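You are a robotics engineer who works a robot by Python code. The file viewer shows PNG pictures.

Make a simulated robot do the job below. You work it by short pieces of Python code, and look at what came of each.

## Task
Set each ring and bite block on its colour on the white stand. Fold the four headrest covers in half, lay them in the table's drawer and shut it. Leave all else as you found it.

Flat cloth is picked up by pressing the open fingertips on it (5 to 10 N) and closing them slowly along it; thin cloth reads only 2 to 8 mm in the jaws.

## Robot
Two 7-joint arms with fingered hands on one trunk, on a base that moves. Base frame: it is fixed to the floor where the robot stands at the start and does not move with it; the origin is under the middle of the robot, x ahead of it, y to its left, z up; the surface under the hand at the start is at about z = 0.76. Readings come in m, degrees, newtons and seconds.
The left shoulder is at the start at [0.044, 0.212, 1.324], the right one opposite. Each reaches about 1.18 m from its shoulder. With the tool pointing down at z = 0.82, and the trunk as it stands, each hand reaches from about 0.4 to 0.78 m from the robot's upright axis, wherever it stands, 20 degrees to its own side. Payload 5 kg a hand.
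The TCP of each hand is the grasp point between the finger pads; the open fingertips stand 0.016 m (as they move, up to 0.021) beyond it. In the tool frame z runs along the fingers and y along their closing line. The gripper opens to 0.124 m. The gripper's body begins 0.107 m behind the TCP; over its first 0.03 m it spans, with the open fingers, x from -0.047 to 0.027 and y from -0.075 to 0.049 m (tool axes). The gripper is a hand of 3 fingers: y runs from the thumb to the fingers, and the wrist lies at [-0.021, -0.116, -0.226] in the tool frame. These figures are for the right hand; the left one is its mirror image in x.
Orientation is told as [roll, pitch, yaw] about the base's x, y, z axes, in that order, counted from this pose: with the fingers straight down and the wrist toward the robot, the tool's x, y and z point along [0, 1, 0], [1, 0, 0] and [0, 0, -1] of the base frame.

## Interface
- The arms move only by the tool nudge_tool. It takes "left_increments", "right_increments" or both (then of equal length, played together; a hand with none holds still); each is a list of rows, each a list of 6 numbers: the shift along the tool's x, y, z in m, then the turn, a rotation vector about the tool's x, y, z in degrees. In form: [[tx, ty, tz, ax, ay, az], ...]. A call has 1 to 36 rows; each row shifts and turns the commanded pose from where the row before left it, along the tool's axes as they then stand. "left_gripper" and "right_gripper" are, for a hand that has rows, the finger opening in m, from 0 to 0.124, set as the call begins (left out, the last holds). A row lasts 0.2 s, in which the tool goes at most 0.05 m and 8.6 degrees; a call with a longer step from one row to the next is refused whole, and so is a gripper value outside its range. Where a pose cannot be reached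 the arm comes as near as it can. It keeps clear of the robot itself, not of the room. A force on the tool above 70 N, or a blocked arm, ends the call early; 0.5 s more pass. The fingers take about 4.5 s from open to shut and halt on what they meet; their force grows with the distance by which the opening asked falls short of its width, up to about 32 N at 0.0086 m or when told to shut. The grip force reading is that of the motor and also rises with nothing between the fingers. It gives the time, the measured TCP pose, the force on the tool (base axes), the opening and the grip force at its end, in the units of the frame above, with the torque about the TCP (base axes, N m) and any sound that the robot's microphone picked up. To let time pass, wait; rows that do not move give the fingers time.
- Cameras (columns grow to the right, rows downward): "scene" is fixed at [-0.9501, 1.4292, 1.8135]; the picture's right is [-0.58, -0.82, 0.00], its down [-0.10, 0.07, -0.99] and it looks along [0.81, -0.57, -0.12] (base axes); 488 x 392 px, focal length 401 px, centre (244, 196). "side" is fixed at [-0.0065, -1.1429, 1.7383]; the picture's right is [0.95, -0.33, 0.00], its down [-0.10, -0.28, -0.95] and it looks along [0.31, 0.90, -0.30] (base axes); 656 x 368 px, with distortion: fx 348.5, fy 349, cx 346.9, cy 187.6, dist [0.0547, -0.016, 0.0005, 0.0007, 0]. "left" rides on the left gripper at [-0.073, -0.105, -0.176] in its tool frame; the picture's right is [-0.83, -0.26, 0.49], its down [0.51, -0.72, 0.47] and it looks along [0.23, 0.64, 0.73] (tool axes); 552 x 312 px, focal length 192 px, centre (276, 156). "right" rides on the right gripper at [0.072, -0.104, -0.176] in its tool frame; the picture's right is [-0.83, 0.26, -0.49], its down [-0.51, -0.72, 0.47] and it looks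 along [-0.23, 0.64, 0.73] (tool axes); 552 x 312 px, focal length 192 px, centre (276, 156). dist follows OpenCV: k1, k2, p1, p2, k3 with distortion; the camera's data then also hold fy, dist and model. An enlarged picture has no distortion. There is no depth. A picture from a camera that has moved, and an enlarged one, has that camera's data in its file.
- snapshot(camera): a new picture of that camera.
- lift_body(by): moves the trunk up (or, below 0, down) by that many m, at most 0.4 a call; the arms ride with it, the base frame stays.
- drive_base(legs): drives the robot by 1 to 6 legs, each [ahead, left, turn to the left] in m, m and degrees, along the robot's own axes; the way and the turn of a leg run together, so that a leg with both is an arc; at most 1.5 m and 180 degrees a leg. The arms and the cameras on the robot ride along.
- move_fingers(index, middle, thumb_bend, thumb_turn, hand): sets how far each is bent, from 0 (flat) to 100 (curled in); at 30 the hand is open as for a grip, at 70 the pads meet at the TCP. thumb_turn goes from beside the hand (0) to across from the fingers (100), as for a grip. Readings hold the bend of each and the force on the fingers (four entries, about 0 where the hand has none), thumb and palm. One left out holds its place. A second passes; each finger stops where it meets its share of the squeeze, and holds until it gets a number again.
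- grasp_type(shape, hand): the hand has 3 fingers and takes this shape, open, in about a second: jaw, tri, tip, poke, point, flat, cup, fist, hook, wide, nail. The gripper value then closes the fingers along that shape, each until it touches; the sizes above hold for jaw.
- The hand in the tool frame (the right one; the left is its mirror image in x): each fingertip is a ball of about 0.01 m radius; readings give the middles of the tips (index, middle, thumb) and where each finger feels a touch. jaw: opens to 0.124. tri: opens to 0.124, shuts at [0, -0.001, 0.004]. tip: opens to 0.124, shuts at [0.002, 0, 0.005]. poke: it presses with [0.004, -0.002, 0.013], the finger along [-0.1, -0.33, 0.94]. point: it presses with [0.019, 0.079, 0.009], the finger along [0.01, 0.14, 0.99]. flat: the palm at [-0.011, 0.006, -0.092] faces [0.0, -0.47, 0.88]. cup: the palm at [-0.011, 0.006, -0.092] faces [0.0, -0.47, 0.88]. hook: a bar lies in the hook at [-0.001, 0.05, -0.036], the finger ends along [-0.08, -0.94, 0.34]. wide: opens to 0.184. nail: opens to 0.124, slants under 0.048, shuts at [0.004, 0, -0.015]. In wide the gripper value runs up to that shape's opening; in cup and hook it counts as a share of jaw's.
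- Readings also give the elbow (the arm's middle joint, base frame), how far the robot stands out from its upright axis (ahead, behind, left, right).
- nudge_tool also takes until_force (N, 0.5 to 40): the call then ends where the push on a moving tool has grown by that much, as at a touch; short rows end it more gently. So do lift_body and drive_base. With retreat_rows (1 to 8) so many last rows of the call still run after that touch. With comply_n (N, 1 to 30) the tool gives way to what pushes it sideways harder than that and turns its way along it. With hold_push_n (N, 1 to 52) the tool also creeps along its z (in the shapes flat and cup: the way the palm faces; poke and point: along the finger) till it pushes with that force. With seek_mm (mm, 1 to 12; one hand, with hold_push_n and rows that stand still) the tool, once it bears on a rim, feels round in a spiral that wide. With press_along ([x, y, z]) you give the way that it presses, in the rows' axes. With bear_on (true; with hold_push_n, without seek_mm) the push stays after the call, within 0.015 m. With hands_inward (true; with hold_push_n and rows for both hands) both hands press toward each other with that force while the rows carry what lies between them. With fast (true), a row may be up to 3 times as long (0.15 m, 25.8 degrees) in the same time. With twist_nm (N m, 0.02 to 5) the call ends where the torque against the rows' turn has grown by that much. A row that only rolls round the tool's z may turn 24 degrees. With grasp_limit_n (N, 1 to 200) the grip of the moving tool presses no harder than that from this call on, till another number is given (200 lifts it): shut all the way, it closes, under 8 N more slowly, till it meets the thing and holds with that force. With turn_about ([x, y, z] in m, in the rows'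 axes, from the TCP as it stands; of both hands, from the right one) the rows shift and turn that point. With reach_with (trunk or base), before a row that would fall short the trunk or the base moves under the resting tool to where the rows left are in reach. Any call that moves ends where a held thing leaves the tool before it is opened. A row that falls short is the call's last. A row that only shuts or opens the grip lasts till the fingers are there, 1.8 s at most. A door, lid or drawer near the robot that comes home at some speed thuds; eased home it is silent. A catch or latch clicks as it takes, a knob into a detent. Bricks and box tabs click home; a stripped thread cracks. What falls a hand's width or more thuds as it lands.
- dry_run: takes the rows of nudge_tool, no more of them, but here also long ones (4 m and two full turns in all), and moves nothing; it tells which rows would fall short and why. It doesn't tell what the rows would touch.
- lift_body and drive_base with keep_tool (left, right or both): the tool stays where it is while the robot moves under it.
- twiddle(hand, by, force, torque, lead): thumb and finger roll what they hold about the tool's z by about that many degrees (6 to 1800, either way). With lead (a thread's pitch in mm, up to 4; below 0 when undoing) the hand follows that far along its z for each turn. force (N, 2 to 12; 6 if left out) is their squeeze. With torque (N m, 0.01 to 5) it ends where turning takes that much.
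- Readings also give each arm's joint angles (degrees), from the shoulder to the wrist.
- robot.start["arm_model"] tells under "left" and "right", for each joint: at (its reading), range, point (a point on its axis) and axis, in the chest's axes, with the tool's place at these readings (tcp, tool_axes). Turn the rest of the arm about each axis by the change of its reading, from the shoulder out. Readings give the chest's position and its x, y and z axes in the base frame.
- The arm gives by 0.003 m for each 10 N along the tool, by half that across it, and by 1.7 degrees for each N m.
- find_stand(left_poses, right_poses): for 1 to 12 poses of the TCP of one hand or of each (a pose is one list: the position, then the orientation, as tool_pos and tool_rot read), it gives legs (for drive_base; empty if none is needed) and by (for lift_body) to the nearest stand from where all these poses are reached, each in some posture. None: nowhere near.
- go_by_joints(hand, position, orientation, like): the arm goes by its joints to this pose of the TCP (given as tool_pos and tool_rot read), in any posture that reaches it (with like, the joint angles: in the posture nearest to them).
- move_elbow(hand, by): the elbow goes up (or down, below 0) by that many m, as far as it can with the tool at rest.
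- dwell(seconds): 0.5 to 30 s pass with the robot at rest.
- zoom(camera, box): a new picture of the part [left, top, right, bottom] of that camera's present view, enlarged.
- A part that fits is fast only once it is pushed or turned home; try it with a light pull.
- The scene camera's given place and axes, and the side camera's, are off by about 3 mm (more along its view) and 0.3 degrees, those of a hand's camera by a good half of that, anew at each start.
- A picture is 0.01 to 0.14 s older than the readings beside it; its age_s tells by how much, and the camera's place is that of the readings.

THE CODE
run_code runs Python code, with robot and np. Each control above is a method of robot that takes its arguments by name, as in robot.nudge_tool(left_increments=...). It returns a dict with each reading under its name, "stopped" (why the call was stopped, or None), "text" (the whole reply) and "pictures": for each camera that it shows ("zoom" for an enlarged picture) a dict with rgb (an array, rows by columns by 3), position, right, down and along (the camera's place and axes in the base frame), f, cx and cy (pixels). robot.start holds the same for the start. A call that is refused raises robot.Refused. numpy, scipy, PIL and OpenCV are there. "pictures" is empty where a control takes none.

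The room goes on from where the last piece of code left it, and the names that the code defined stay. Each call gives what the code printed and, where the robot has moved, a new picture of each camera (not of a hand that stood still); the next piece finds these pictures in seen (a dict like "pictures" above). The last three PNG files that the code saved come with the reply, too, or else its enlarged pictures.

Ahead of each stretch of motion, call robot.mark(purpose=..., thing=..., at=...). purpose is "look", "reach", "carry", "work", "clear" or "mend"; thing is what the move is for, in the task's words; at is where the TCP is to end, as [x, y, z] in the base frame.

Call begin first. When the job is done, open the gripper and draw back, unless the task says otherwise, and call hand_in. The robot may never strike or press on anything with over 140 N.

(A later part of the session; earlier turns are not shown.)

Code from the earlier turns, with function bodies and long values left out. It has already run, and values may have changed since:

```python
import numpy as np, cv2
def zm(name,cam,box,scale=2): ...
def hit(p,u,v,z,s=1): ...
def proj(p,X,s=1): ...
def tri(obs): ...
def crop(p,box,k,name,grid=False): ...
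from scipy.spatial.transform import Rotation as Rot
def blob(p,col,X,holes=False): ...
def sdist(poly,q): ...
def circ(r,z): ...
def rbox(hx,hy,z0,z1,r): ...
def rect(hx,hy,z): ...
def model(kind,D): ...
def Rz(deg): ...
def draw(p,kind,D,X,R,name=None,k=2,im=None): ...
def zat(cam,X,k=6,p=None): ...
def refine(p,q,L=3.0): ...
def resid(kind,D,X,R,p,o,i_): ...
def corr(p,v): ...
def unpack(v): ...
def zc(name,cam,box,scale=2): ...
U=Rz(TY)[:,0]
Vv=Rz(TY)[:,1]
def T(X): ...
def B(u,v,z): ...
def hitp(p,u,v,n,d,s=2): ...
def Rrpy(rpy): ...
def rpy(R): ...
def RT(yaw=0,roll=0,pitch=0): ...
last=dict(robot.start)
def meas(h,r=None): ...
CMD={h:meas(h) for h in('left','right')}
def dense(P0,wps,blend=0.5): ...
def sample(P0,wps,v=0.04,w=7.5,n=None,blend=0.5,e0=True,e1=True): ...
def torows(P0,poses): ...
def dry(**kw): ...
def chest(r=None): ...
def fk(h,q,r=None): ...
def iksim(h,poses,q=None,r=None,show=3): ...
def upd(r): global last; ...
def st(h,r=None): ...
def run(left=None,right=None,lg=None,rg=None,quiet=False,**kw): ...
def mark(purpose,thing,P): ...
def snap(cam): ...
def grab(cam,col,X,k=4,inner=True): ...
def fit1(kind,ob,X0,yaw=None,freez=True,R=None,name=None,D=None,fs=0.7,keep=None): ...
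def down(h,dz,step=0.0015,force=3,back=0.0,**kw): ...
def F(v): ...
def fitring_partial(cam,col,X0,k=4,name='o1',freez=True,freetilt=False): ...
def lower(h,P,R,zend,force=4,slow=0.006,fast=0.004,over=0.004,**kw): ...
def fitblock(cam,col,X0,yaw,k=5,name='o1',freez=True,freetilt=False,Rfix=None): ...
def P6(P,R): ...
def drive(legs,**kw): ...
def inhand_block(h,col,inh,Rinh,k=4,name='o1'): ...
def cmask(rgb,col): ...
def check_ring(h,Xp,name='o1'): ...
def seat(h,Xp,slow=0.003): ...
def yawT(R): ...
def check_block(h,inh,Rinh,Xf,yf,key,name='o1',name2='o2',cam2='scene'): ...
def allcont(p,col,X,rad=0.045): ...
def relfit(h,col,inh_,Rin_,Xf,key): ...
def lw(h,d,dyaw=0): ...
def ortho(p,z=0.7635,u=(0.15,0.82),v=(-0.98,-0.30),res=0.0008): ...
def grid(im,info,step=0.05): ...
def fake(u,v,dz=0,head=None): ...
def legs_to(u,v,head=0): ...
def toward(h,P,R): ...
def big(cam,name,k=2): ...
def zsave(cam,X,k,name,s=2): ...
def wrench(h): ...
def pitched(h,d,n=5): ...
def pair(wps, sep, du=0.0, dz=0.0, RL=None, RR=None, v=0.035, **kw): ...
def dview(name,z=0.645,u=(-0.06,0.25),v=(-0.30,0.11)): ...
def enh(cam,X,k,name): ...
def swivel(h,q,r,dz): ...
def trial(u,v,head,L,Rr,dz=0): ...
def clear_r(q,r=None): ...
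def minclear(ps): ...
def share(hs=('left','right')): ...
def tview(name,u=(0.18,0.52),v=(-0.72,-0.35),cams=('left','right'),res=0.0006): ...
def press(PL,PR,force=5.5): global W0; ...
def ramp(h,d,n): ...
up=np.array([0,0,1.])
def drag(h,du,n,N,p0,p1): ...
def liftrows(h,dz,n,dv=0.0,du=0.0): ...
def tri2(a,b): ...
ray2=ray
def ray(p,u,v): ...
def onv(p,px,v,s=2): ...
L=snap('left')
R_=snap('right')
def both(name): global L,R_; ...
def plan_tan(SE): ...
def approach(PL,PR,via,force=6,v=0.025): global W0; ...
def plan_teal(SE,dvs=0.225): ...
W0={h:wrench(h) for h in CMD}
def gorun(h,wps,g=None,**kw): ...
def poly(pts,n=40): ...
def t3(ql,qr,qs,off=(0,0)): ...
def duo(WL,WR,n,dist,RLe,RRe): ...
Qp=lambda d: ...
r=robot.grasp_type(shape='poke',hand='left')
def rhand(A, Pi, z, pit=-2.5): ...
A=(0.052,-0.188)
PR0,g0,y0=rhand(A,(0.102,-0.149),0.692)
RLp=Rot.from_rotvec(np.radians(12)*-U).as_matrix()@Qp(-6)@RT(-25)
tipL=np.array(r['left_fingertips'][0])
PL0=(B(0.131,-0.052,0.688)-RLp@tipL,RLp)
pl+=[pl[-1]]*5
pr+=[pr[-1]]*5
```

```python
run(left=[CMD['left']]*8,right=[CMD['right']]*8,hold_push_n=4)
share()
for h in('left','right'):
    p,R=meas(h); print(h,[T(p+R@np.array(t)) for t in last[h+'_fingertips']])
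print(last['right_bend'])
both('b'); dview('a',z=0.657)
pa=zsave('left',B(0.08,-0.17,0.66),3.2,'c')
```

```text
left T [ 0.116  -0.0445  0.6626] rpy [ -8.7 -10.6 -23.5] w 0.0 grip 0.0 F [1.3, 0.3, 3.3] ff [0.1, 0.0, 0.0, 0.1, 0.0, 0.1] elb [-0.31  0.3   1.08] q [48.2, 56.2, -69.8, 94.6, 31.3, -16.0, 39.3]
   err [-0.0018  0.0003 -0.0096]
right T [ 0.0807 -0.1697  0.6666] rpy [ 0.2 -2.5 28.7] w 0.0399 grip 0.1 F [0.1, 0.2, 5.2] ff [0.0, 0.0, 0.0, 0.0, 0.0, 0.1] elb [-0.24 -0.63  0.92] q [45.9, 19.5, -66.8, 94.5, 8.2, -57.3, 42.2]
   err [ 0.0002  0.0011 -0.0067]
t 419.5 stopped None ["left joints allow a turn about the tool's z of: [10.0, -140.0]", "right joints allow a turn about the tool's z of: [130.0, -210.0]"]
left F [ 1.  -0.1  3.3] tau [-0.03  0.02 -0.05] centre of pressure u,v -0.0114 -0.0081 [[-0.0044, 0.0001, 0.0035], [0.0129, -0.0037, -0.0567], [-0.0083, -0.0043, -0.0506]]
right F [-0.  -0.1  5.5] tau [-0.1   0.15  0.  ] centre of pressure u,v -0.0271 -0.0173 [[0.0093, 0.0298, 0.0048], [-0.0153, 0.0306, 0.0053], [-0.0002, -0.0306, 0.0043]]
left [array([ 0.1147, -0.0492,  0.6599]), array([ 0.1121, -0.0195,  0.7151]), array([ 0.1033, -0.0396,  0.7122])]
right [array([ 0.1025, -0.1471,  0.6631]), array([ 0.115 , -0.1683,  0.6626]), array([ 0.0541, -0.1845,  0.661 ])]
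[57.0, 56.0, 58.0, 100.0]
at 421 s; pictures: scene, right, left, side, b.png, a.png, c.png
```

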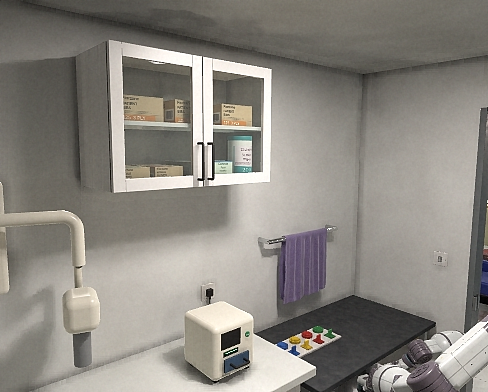

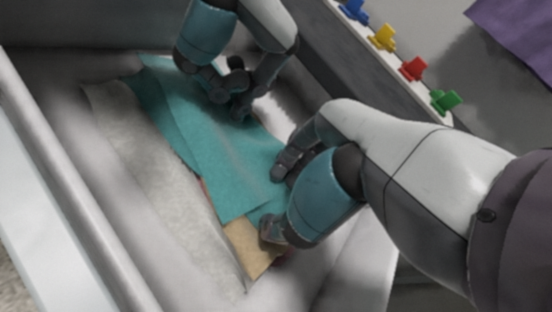

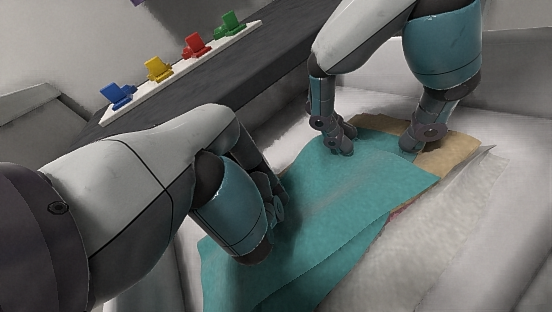

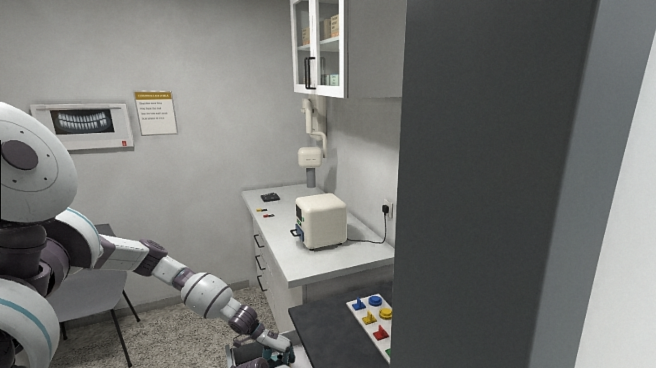

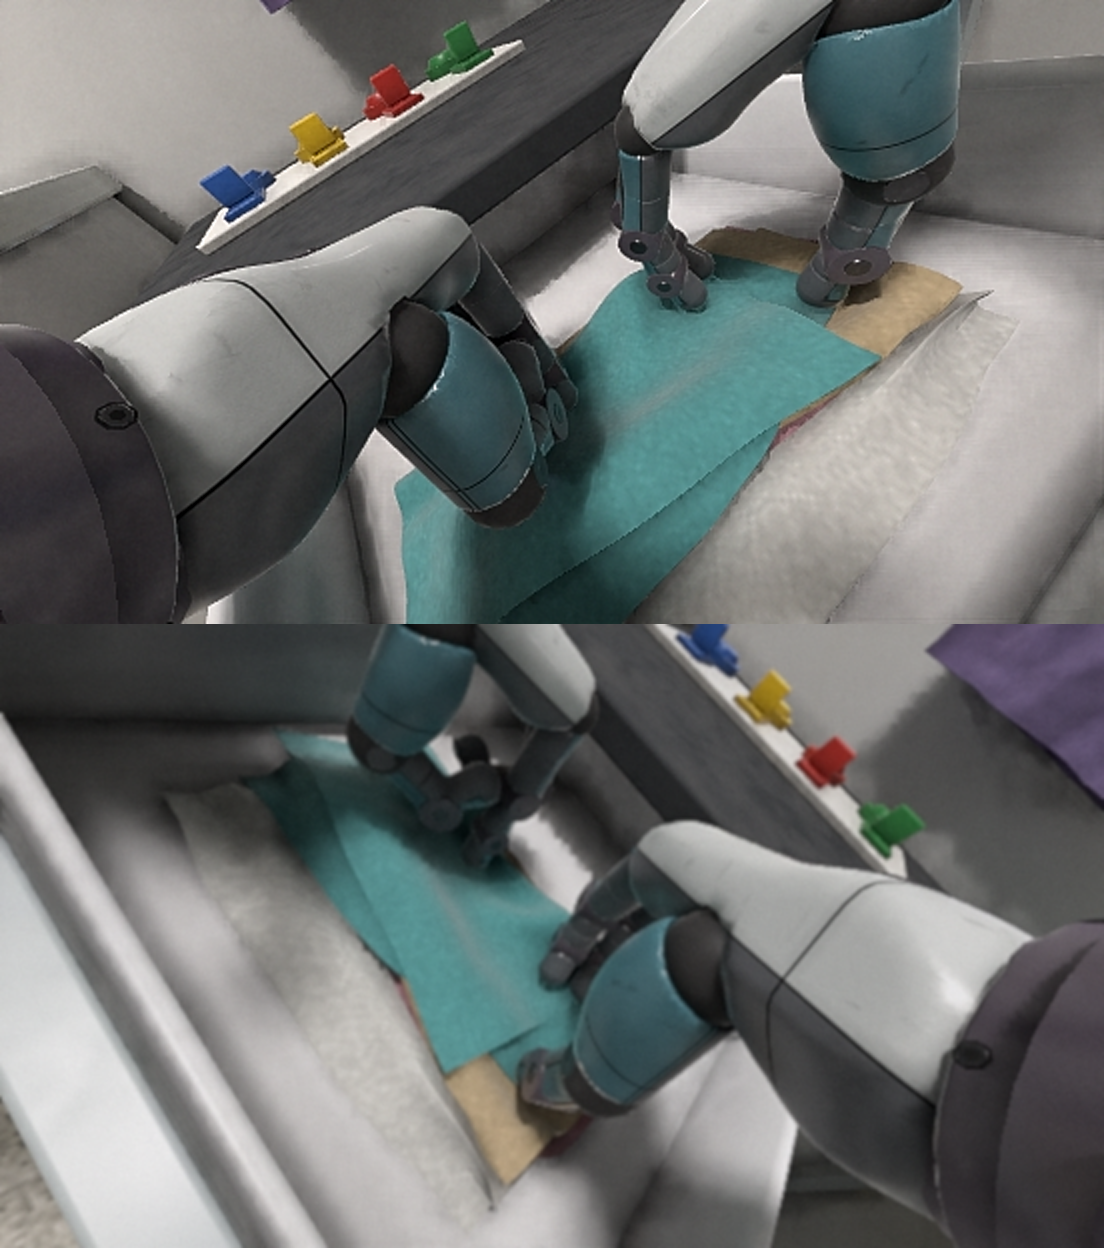

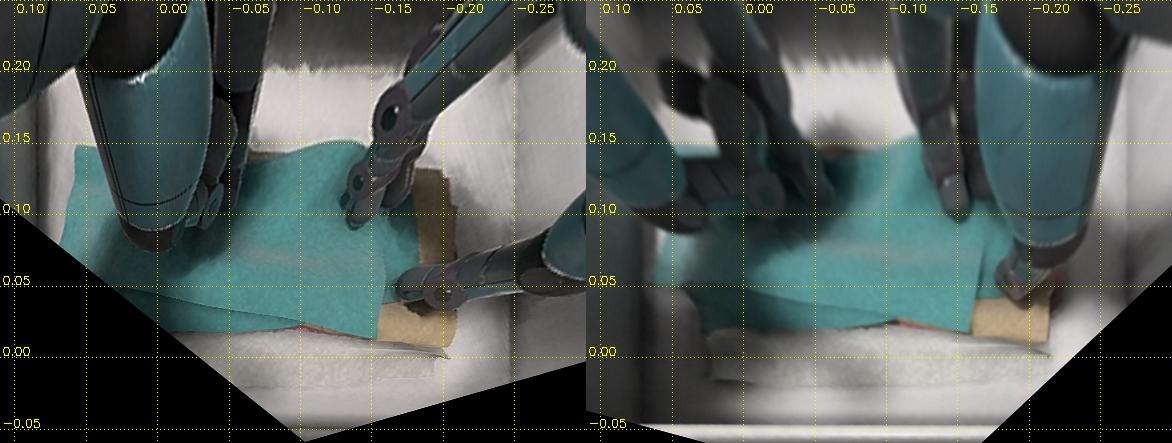

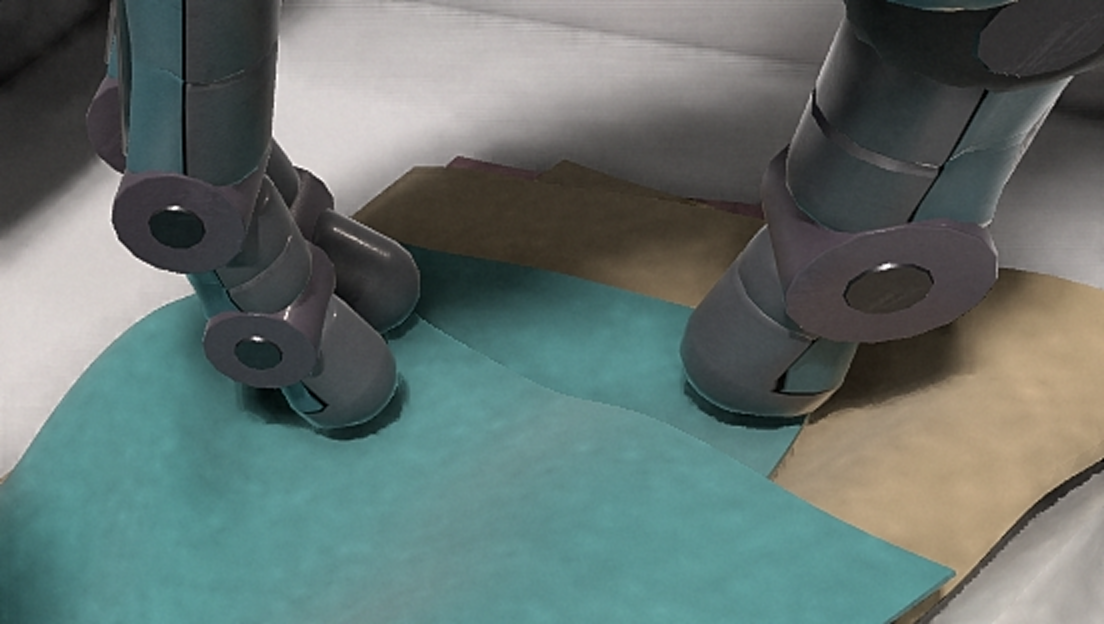

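```python
p,R=CMD['right']; tipT=p+R@np.array(last['right_fingertips'][2])
Q=Rot.from_rotvec(np.radians(2.0)*R[:,0]).as_matrix()
print('finger dz',((Q@R-R)@np.array([0,0.06,0]))[2])
ps=sample(CMD['right'],[(tipT+Q@(p-tipT),Q@R)],n=3); ps+=[ps[-1]]*2
run(right=ps)
share(('right',))
```

```text
finger dz -0.0020935583669791217
right T [ 0.0811 -0.1691  0.6656] rpy [-0.1 -0.4 28.7] w 0.041 grip 0.1 F [-0.2, 0.4, 3.5] ff [0.0, 0.1, 0.1, 0.1, 0.0, 0.0] elb [-0.23 -0.63  0.93] q [46.8, 18.9, -66.9, 93.8, 10.3, -59.1, 41.2]
   err [0.0003 0.0005 0.0001]
t 421.7 stopped None ["right joints allow a turn about the tool's z of: [130.0, -210.0]"]
right F [-0.3  0.1  3.8] tau [ 0.01 -0.01  0.01] centre of pressure u,v 0.004 0.0019 [[0.0078, 0.0302, 0.0054], [-0.0161, 0.0303, 0.0051], [0.0002, -0.0321, 0.0038]]
at 422 s; pictures: scene, side
```

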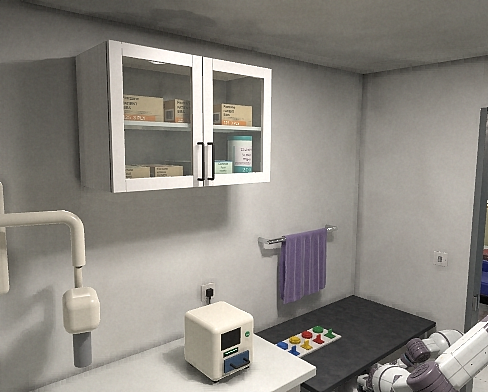

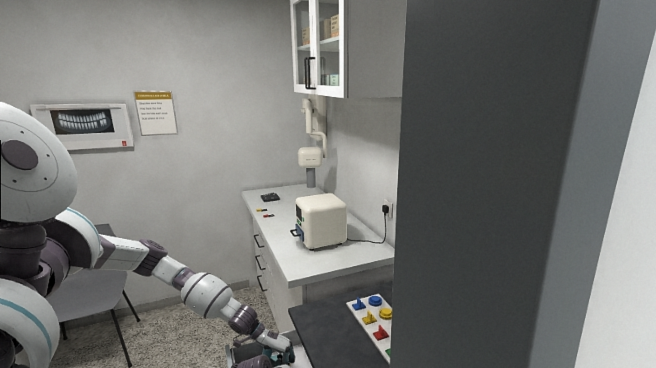

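```python
def stroke(dg,dyaw,dpit,dz,n,hold=2):
    p,R=CMD['right']; tt=np.array(last['right_fingertips'][2]); tipT=p+R@tt; out=[]
    for k in range(n+hold):
        t=min(1,(k+1)/n); s=min(1,(k+1)/1.5)
        Rk=Rz(dyaw*t)@Rot.from_rotvec(np.radians(dpit*s)*R[:,0]).as_matrix()@R
        out.append((tipT-Rk@(tt+np.array([0,-dg*t/2,0]))+up*dz*s,Rk))
    return out
ps=stroke(0.012,-5,-0.55,-0.0005,3)
mark('mend','teal headrest cover',ps[-1][0])
run(right=ps,rg=0.0536)
share()
p,R=meas('right'); print([T(p+R@np.array(t)) for t in last['right_fingertips']])
both('b'); dview('a',z=0.657)
pa=zsave('left',B(0.08,-0.17,0.66),3.2,'c')
```

```text
right T [ 0.0883 -0.1704  0.6642] rpy [ 0.1 -0.9 23.6] w 0.0403 grip 4.8 F [0.6, 0.0, 0.8] ff [0.0, 0.1, 0.0, 0.0, 0.0, 0.1] elb [-0.24 -0.62  0.92] q [45.4, 17.7, -65.2, 93.2, 6.4, -61.0, 45.3]
   err [ 0.0008 -0.0007 -0.0013]
t 423.4 stopped None ["right joints allow a turn about the tool's z of: [130.0, -210.0]"]
left F [0.6 0.  2.7] tau [-0.09  0.01 -0.06] centre of pressure u,v -0.0064 -0.0334 [[-0.0044, 0.0001, 0.0035], [0.0129, -0.0037, -0.0567], [-0.0083, -0.0043, -0.0506]]
right F [ 0.5 -0.3  1.1] tau [ 0.13 -0.01  0.05] centre of pressure u,v 0.0043 0.1224 [[0.009, 0.0258, 0.0047], [-0.0152, 0.0324, 0.0034], [0.0011, -0.0207, 0.0017]]
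[array([ 0.1084, -0.1518,  0.6599]), array([ 0.1241, -0.1713,  0.6613]), array([ 0.0689, -0.1777,  0.6622])]
at 424 s; pictures: scene, right, side, b.png, a.png, c.png
```

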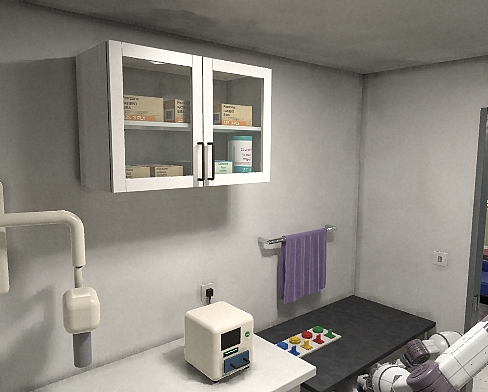

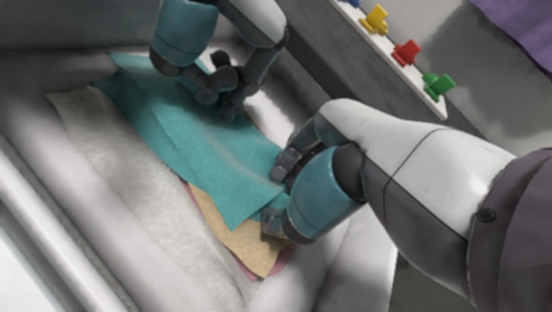

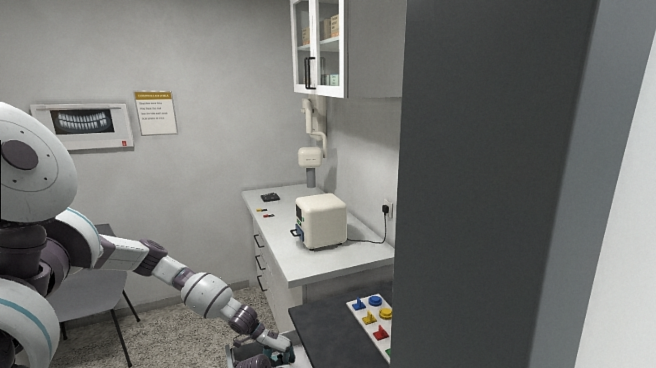

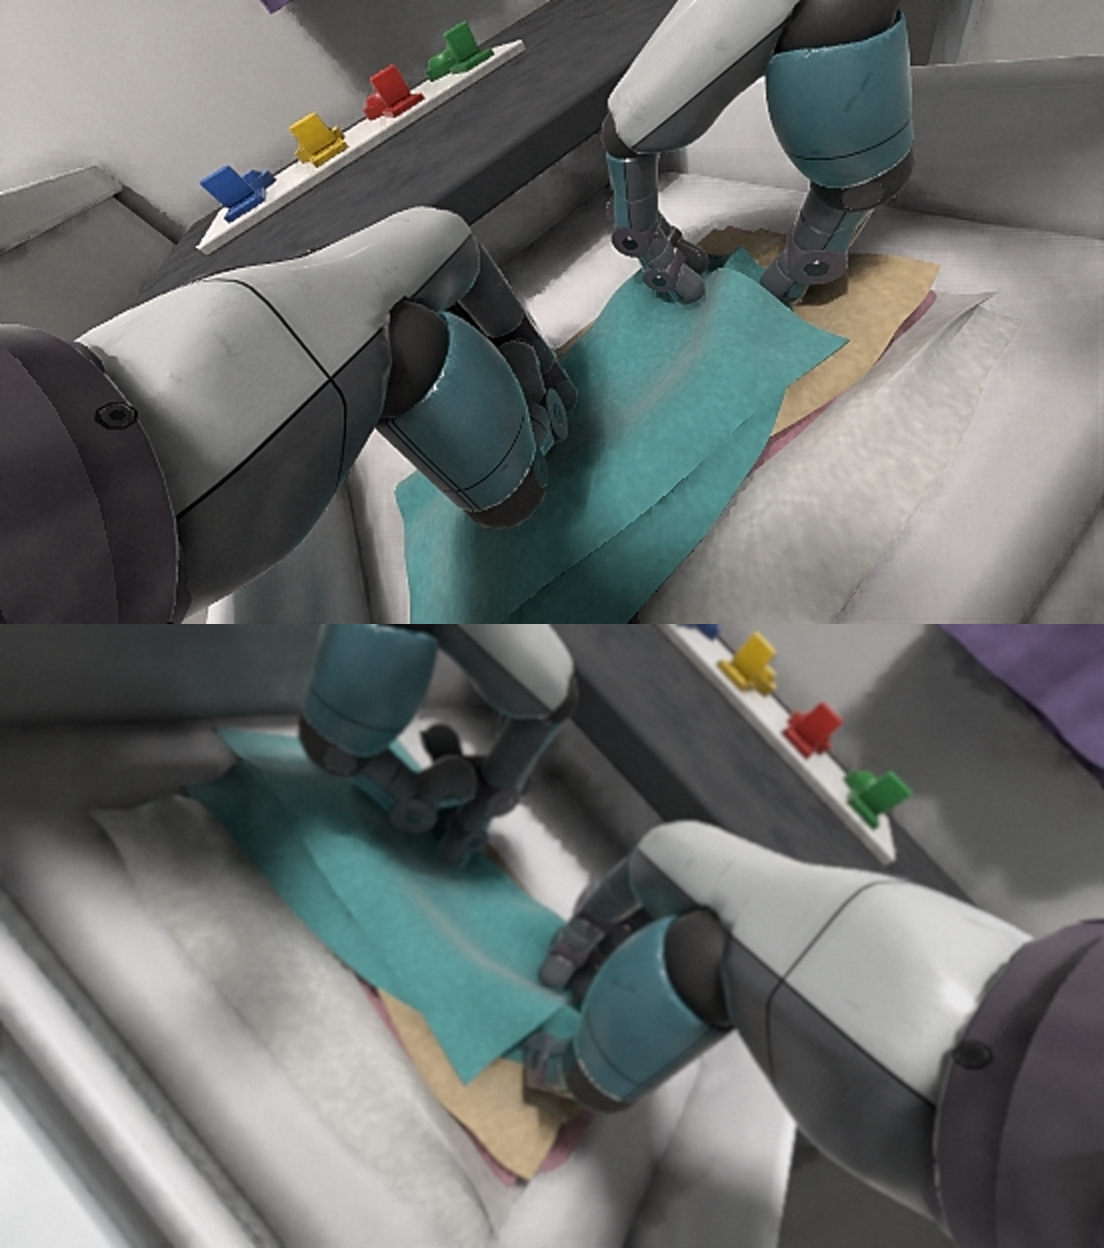

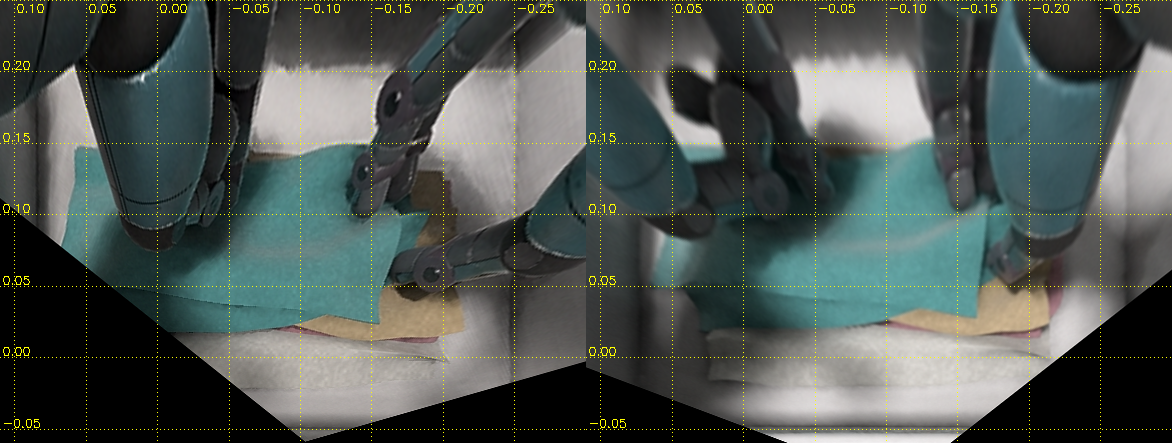

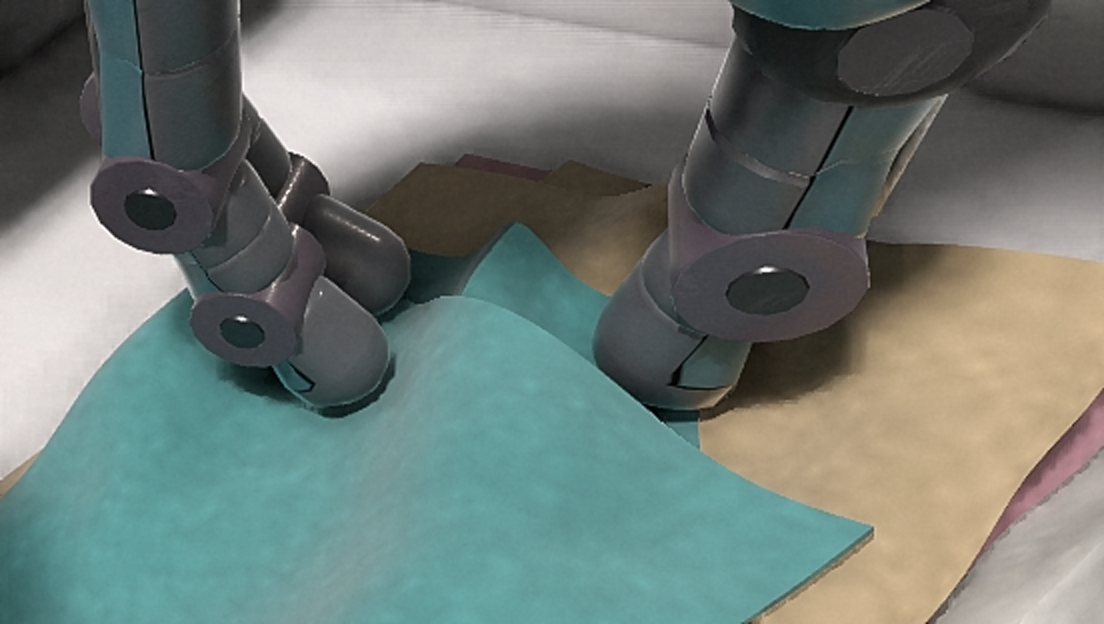

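```python
print(last['right_bend'],last['right_width'],last['right_finger forces'])
print(last['text'])
pb=zsave('right',B(0.06,-0.16,0.66),2.6,'a')
```

```text
[60.0, 56.0, 60.0, 100.0] 0.0403 [0.0, 0.1, 0.0, 0.0, 0.0, 0.1]
clock: 423.4
left_tool_pos: [0.1198, -0.0338, 0.6627]
left_tool_rot: [-8.7, -10.6, -18.3]
left_ft_force: [0.9, 0.4, 2.7]
left_mean force: [0.96, 0.36, 2.7]
left_wrist_torque: [-0.13, 0.03, -0.08]
left_width: 0.0
left_grip_force: 0.2
left_shape: poke
left_bend: [71.0, 93.0, 100.0, 100.0]
left_finger forces: [0.1, 0.0, 0.0, 0.0, 0.1, 0.0]
left_fingertips: [[-0.0044, 0.0001, 0.0035], [0.0129, -0.0037, -0.0567], [-0.0083, -0.0043, -0.0506]]
left_joint angles: [48.2, 56.2, -69.8, 94.7, 31.2, -16.0, 39.3]
left_elbow: [-0.3369, 0.268, 1.0781]
right_tool_pos: [0.1034, -0.1617, 0.6642]
right_tool_rot: [0.1, -0.9, 28.8]
right_ft_force: [0.6, 0.0, 0.8]
right_mean force: [0.05, 0.07, 1.58]
right_wrist_torque: [0.1, 0.0, 0.05]
right_width: 0.0403
right_grip_force: 4.8
right_shape: jaw
right_bend: [60.0, 56.0, 60.0, 100.0]
right_finger forces: [0.0, 0.1, 0.0, 0.0, 0.0, 0.1]
right_fingertips: [[0.009, 0.0258, 0.0047], [-0.0152, 0.0324, 0.0034], [0.0011, -0.0207, 0.0017]]
right_joint angles: [45.4, 17.7, -65.2, 93.2, 6.4, -61.0, 45.3]
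right_elbow: [-0.1801, -0.6382, 0.919]
right joints allow a turn about the tool's z of: [130.0, -210.0]
trunk travel left (down, up): [-0.511, 0.053]
robot x, y, heading: [-0.4823, -0.3382, 5.2]
stands out: [0.68, 0.26, 0.68, 0.41]
chest position: [-0.4577, -0.3371, 1.3315]
chest axes: [[0.9477, 0.0912, -0.306], [-0.0958, 0.9954, 0.0001], [0.3046, 0.0292, 0.952]]
at 424 s; pictures: a.png
```

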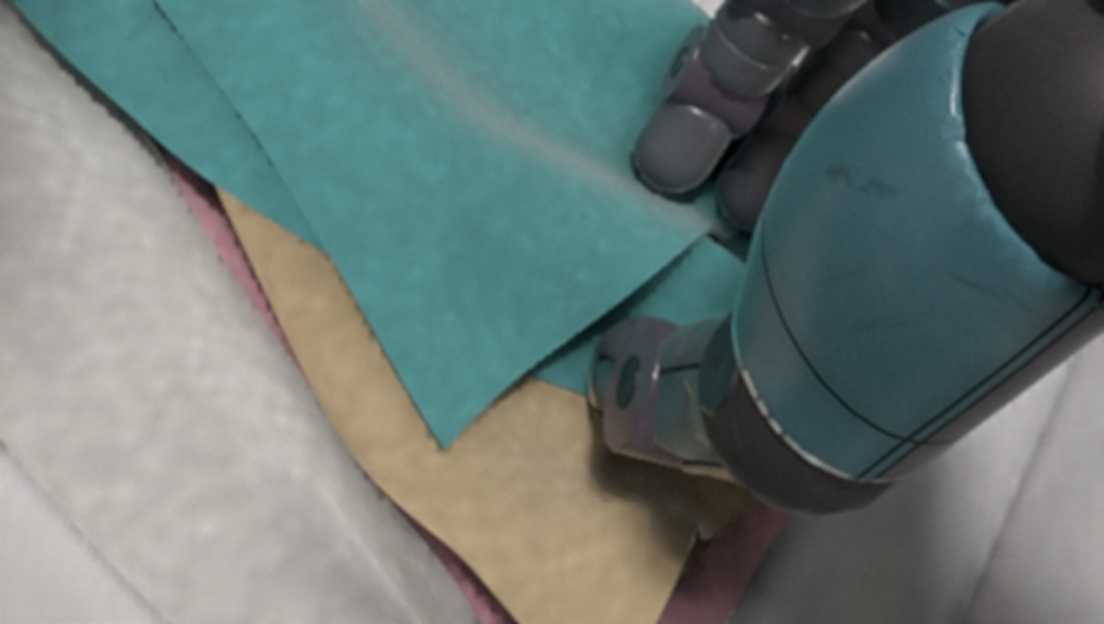

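```python
r=robot.move_fingers(thumb_bend=53,hand='right'); upd(r); print(r['stopped'],last['right_bend'])
share()
p,R=meas('right'); print([T(p+R@np.array(t)) for t in last['right_fingertips']])
both('b'); dview('a',z=0.657)
pa=zsave('left',B(0.08,-0.17,0.66),3.2,'c')
```

```text
None [59.0, 58.0, 55.0, 100.0]
left F [ 0.7 -0.5  2.6] tau [-0.08 -0.01 -0.04] centre of pressure u,v 0.0011 -0.0287 [[-0.0048, 0.0012, 0.0031], [0.0129, -0.0037, -0.0567], [-0.0083, -0.0043, -0.0506]]
right F [0.7 0.4 2.8] tau [0.05 0.01 0.02] centre of pressure u,v -0.0059 0.0158 [[0.009, 0.0258, 0.0047], [-0.0152, 0.0292, 0.0053], [-0.0005, -0.0351, 0.004]]
[array([ 0.1083, -0.1515,  0.6608]), array([ 0.1212, -0.1723,  0.6602]), array([ 0.0563, -0.1846,  0.6605])]
at 425 s; pictures: scene, right, side, b.png, a.png, c.png
```

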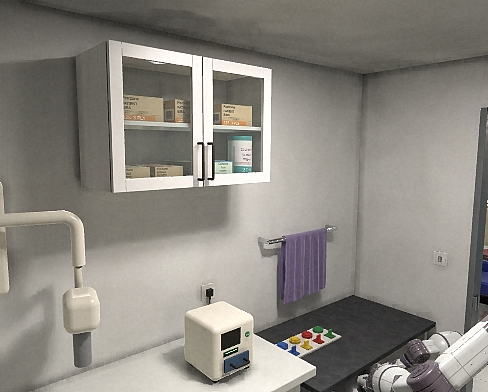

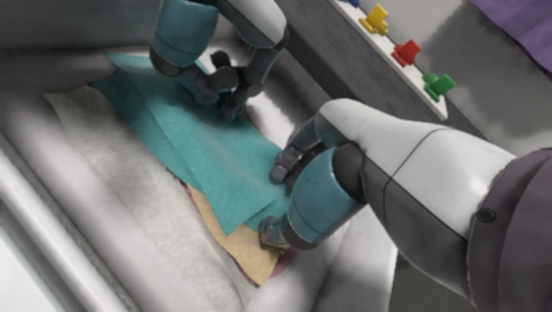

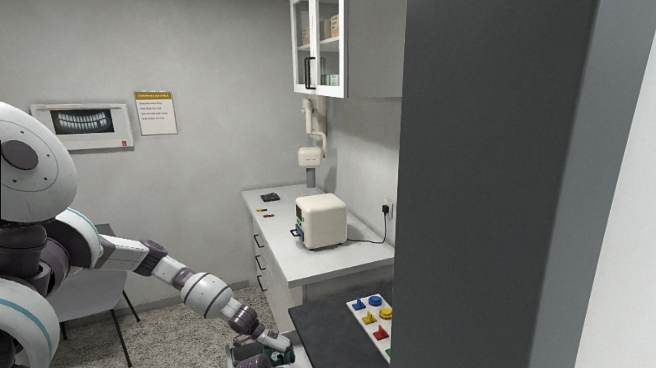

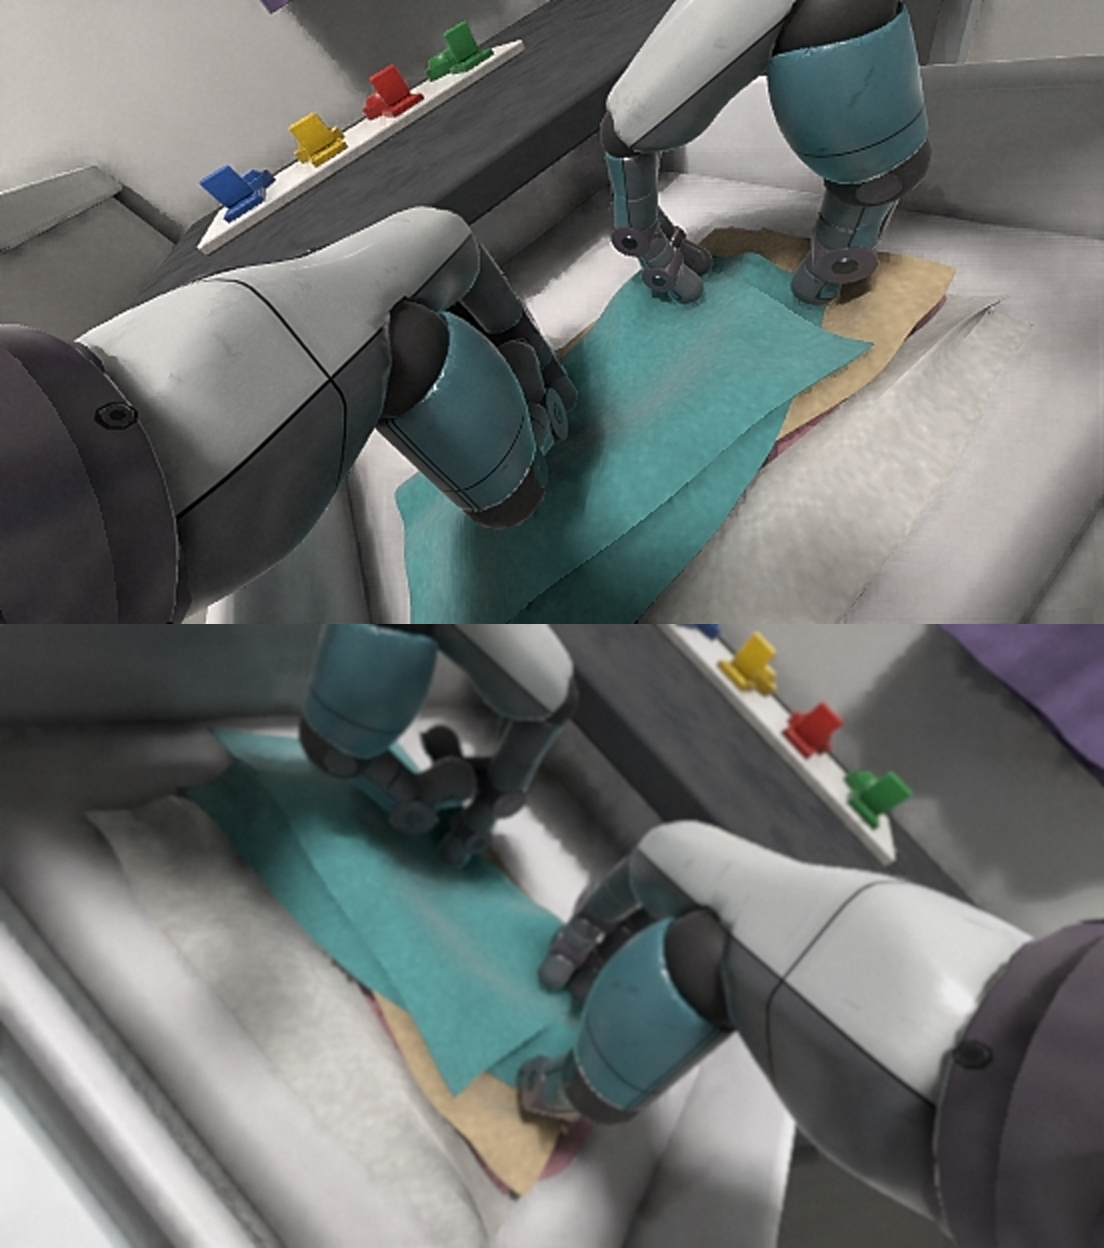

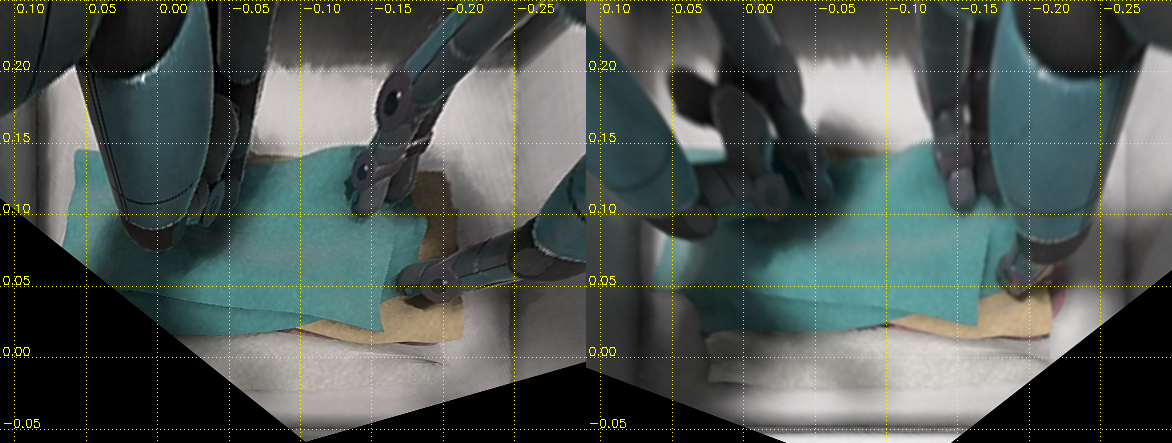

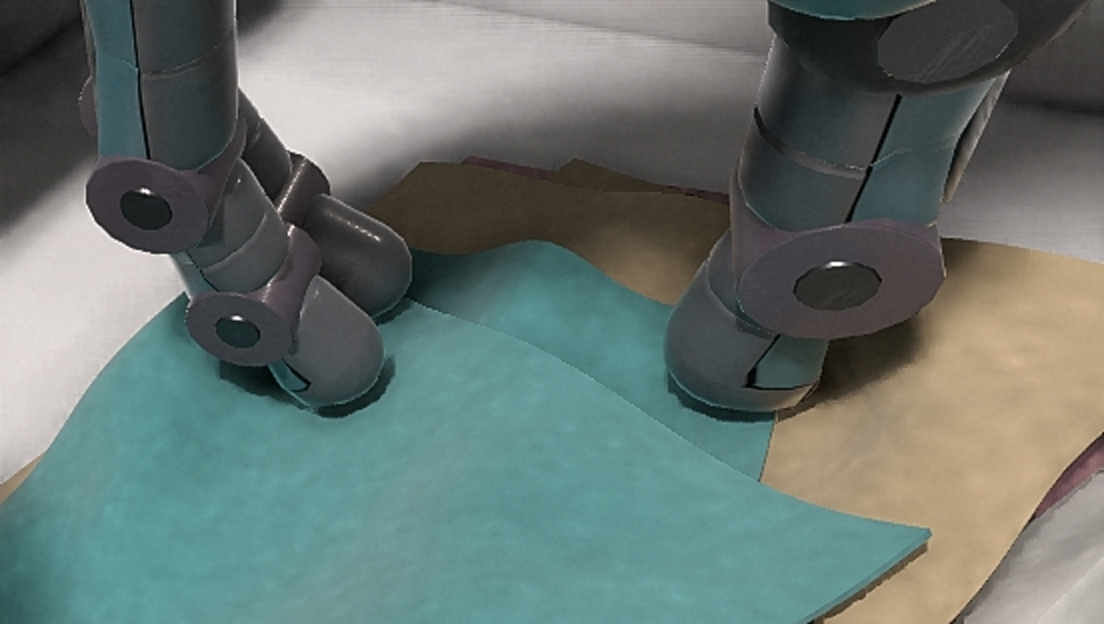

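```python
r=robot.move_fingers(index=45,middle=46,hand='right'); upd(r); print(r['stopped'],last['right_bend'])
share()
p,R=meas('right'); print([T(p+R@np.array(t)) for t in last['right_fingertips']])
both('b'); dview('a',z=0.657)
pa=zsave('left',B(0.08,-0.17,0.66),3.2,'c')
```

```text
None [45.0, 46.0, 54.0, 100.0]
left F [ 0.6 -0.4  1.6] tau [-0.02  0.02 -0.02] centre of pressure u,v -0.0189 -0.008 [[-0.0061, -0.0062, 0.0009], [0.0129, -0.0037, -0.0567], [-0.0084, -0.0053, -0.0499]]
right F [0.2 0.3 2.4] tau [0.01 0.03 0.  ] centre of pressure u,v -0.0135 0.0035 [[0.0095, 0.0487, 0.005], [-0.0157, 0.0473, 0.0043], [-0.0004, -0.0362, 0.0037]]
[array([ 0.129 , -0.1421,  0.6605]), array([ 0.1378, -0.1657,  0.6611]), array([ 0.0552, -0.1851,  0.6606])]
at 426 s; pictures: scene, right, side, b.png, a.png, c.png
```

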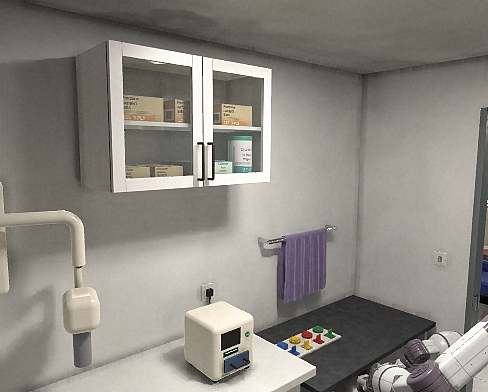

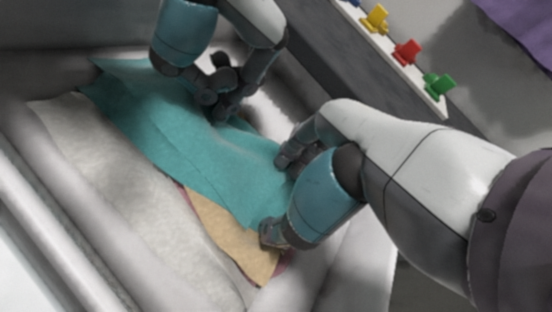

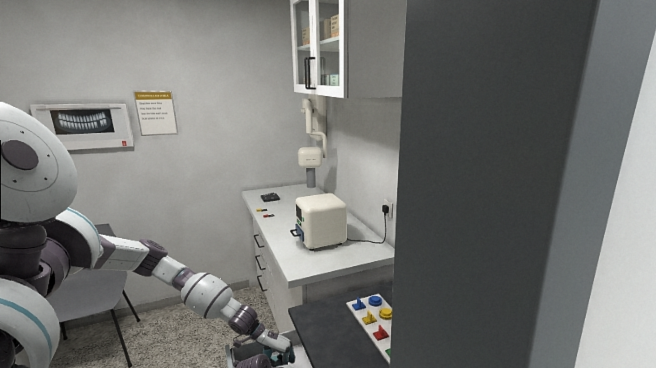

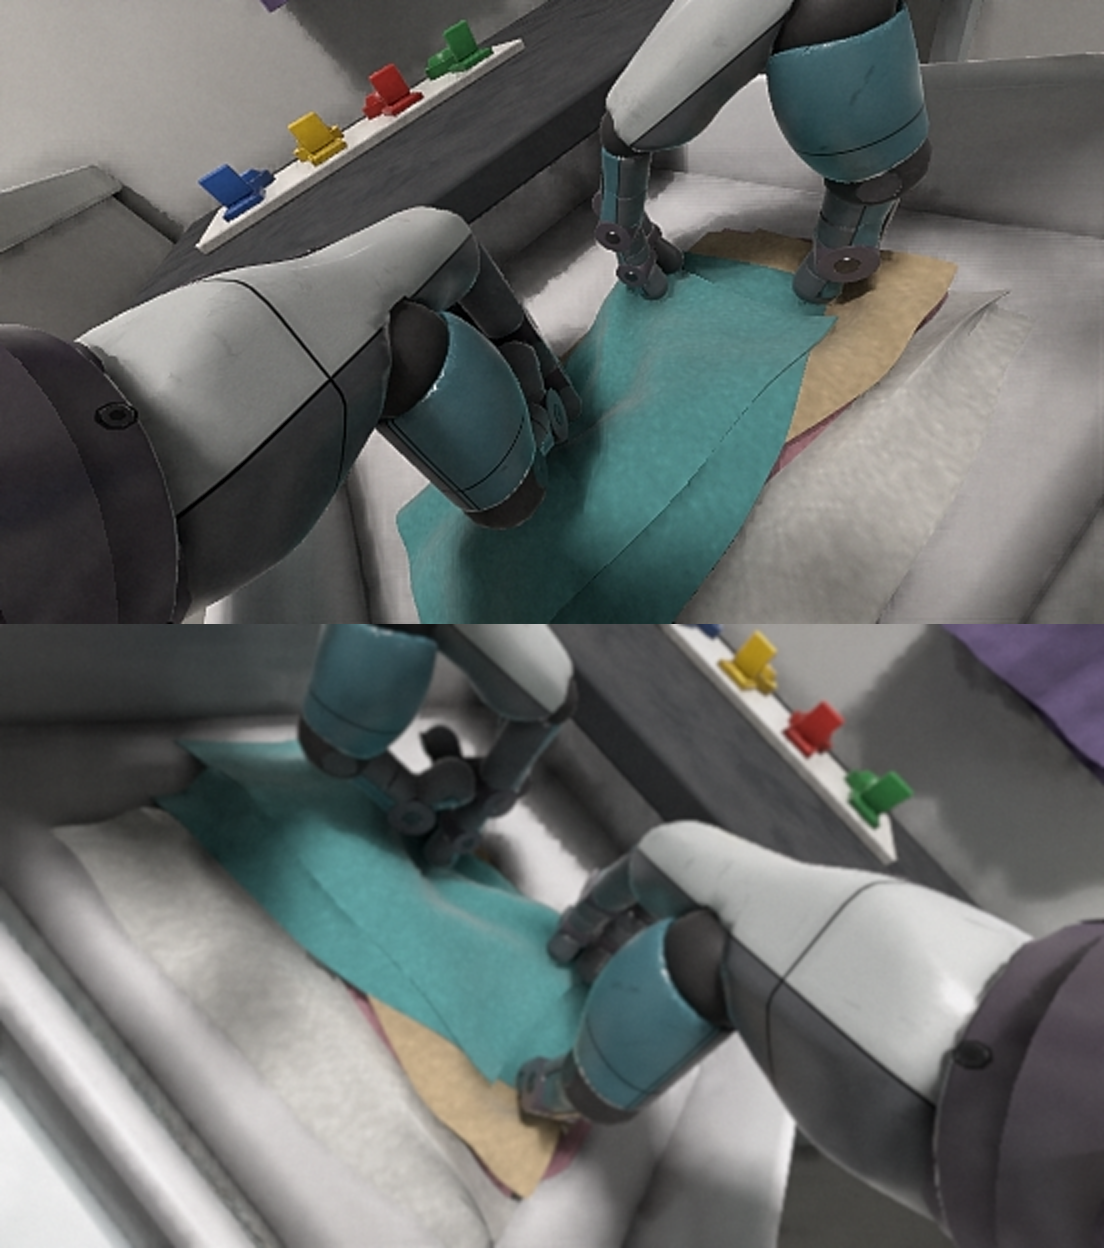

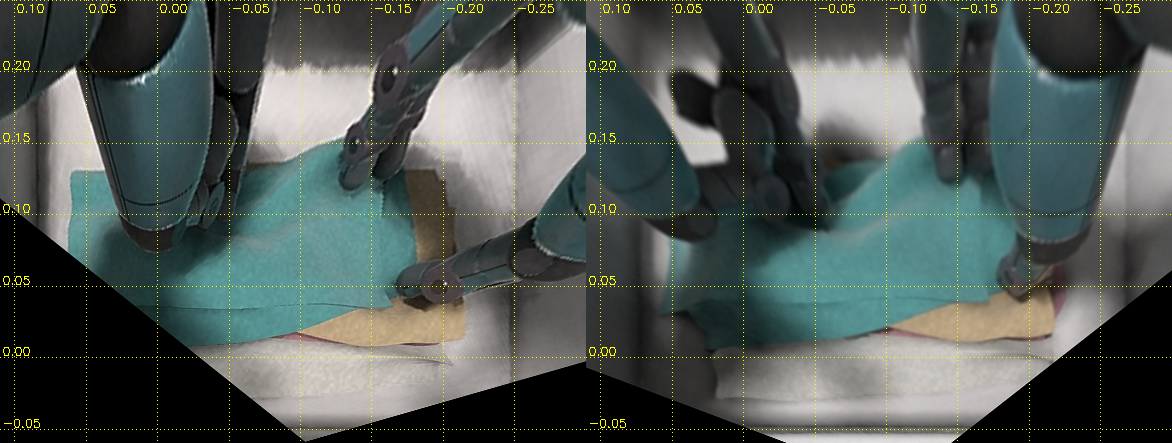

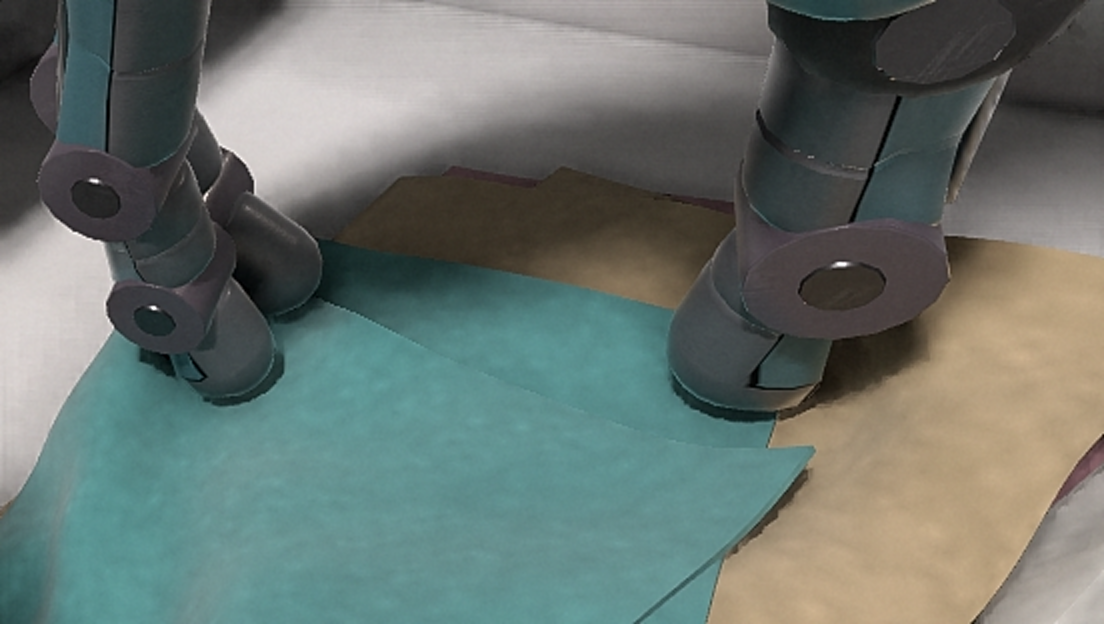

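```python
p,R=meas('left')
for nm,a,b in [('thumb knuckle',(505,500),(342,128)),('thumb ip',(555,412),(412,192)),('index tip',(560,405),(440,222))]:
    X,e=tri2(ray2(L,a),ray2(R_,b)); print(nm,X,e,(R.T@(B(*X)-p)).round(3))
pz=zsave('side',B(0.09,-0.03,0.72),6,'c')
for t in [(0,-0.069,-0.06),(0,-0.069,-0.08),(0,-0.069,-0.10),(0,-0.05,-0.06),(0.016,0.045,-0.06),(0,0,0)]:
    print(t,proj(pz,p+R@np.array(t),2).round())
```

```text
thumb knuckle [ 0.069 -0.001  0.694] 0.009 [ 0.015 -0.054 -0.045]
thumb ip [ 0.088 -0.038  0.683] 0.0029 [-0.009 -0.024 -0.025]
index tip [ 0.114 -0.044  0.654] 0.0034 [ 0.001 -0.004  0.007]
(0, -0.069, -0.06) [501. 633.]
(0, -0.069, -0.08) [487. 577.]
(0, -0.069, -0.1) [474. 520.]
(0, -0.05, -0.06) [559. 624.]
(0.016, 0.045, -0.06) [858. 546.]
(0, 0, 0) [751. 768.]
at 426 s; pictures: c.png
```

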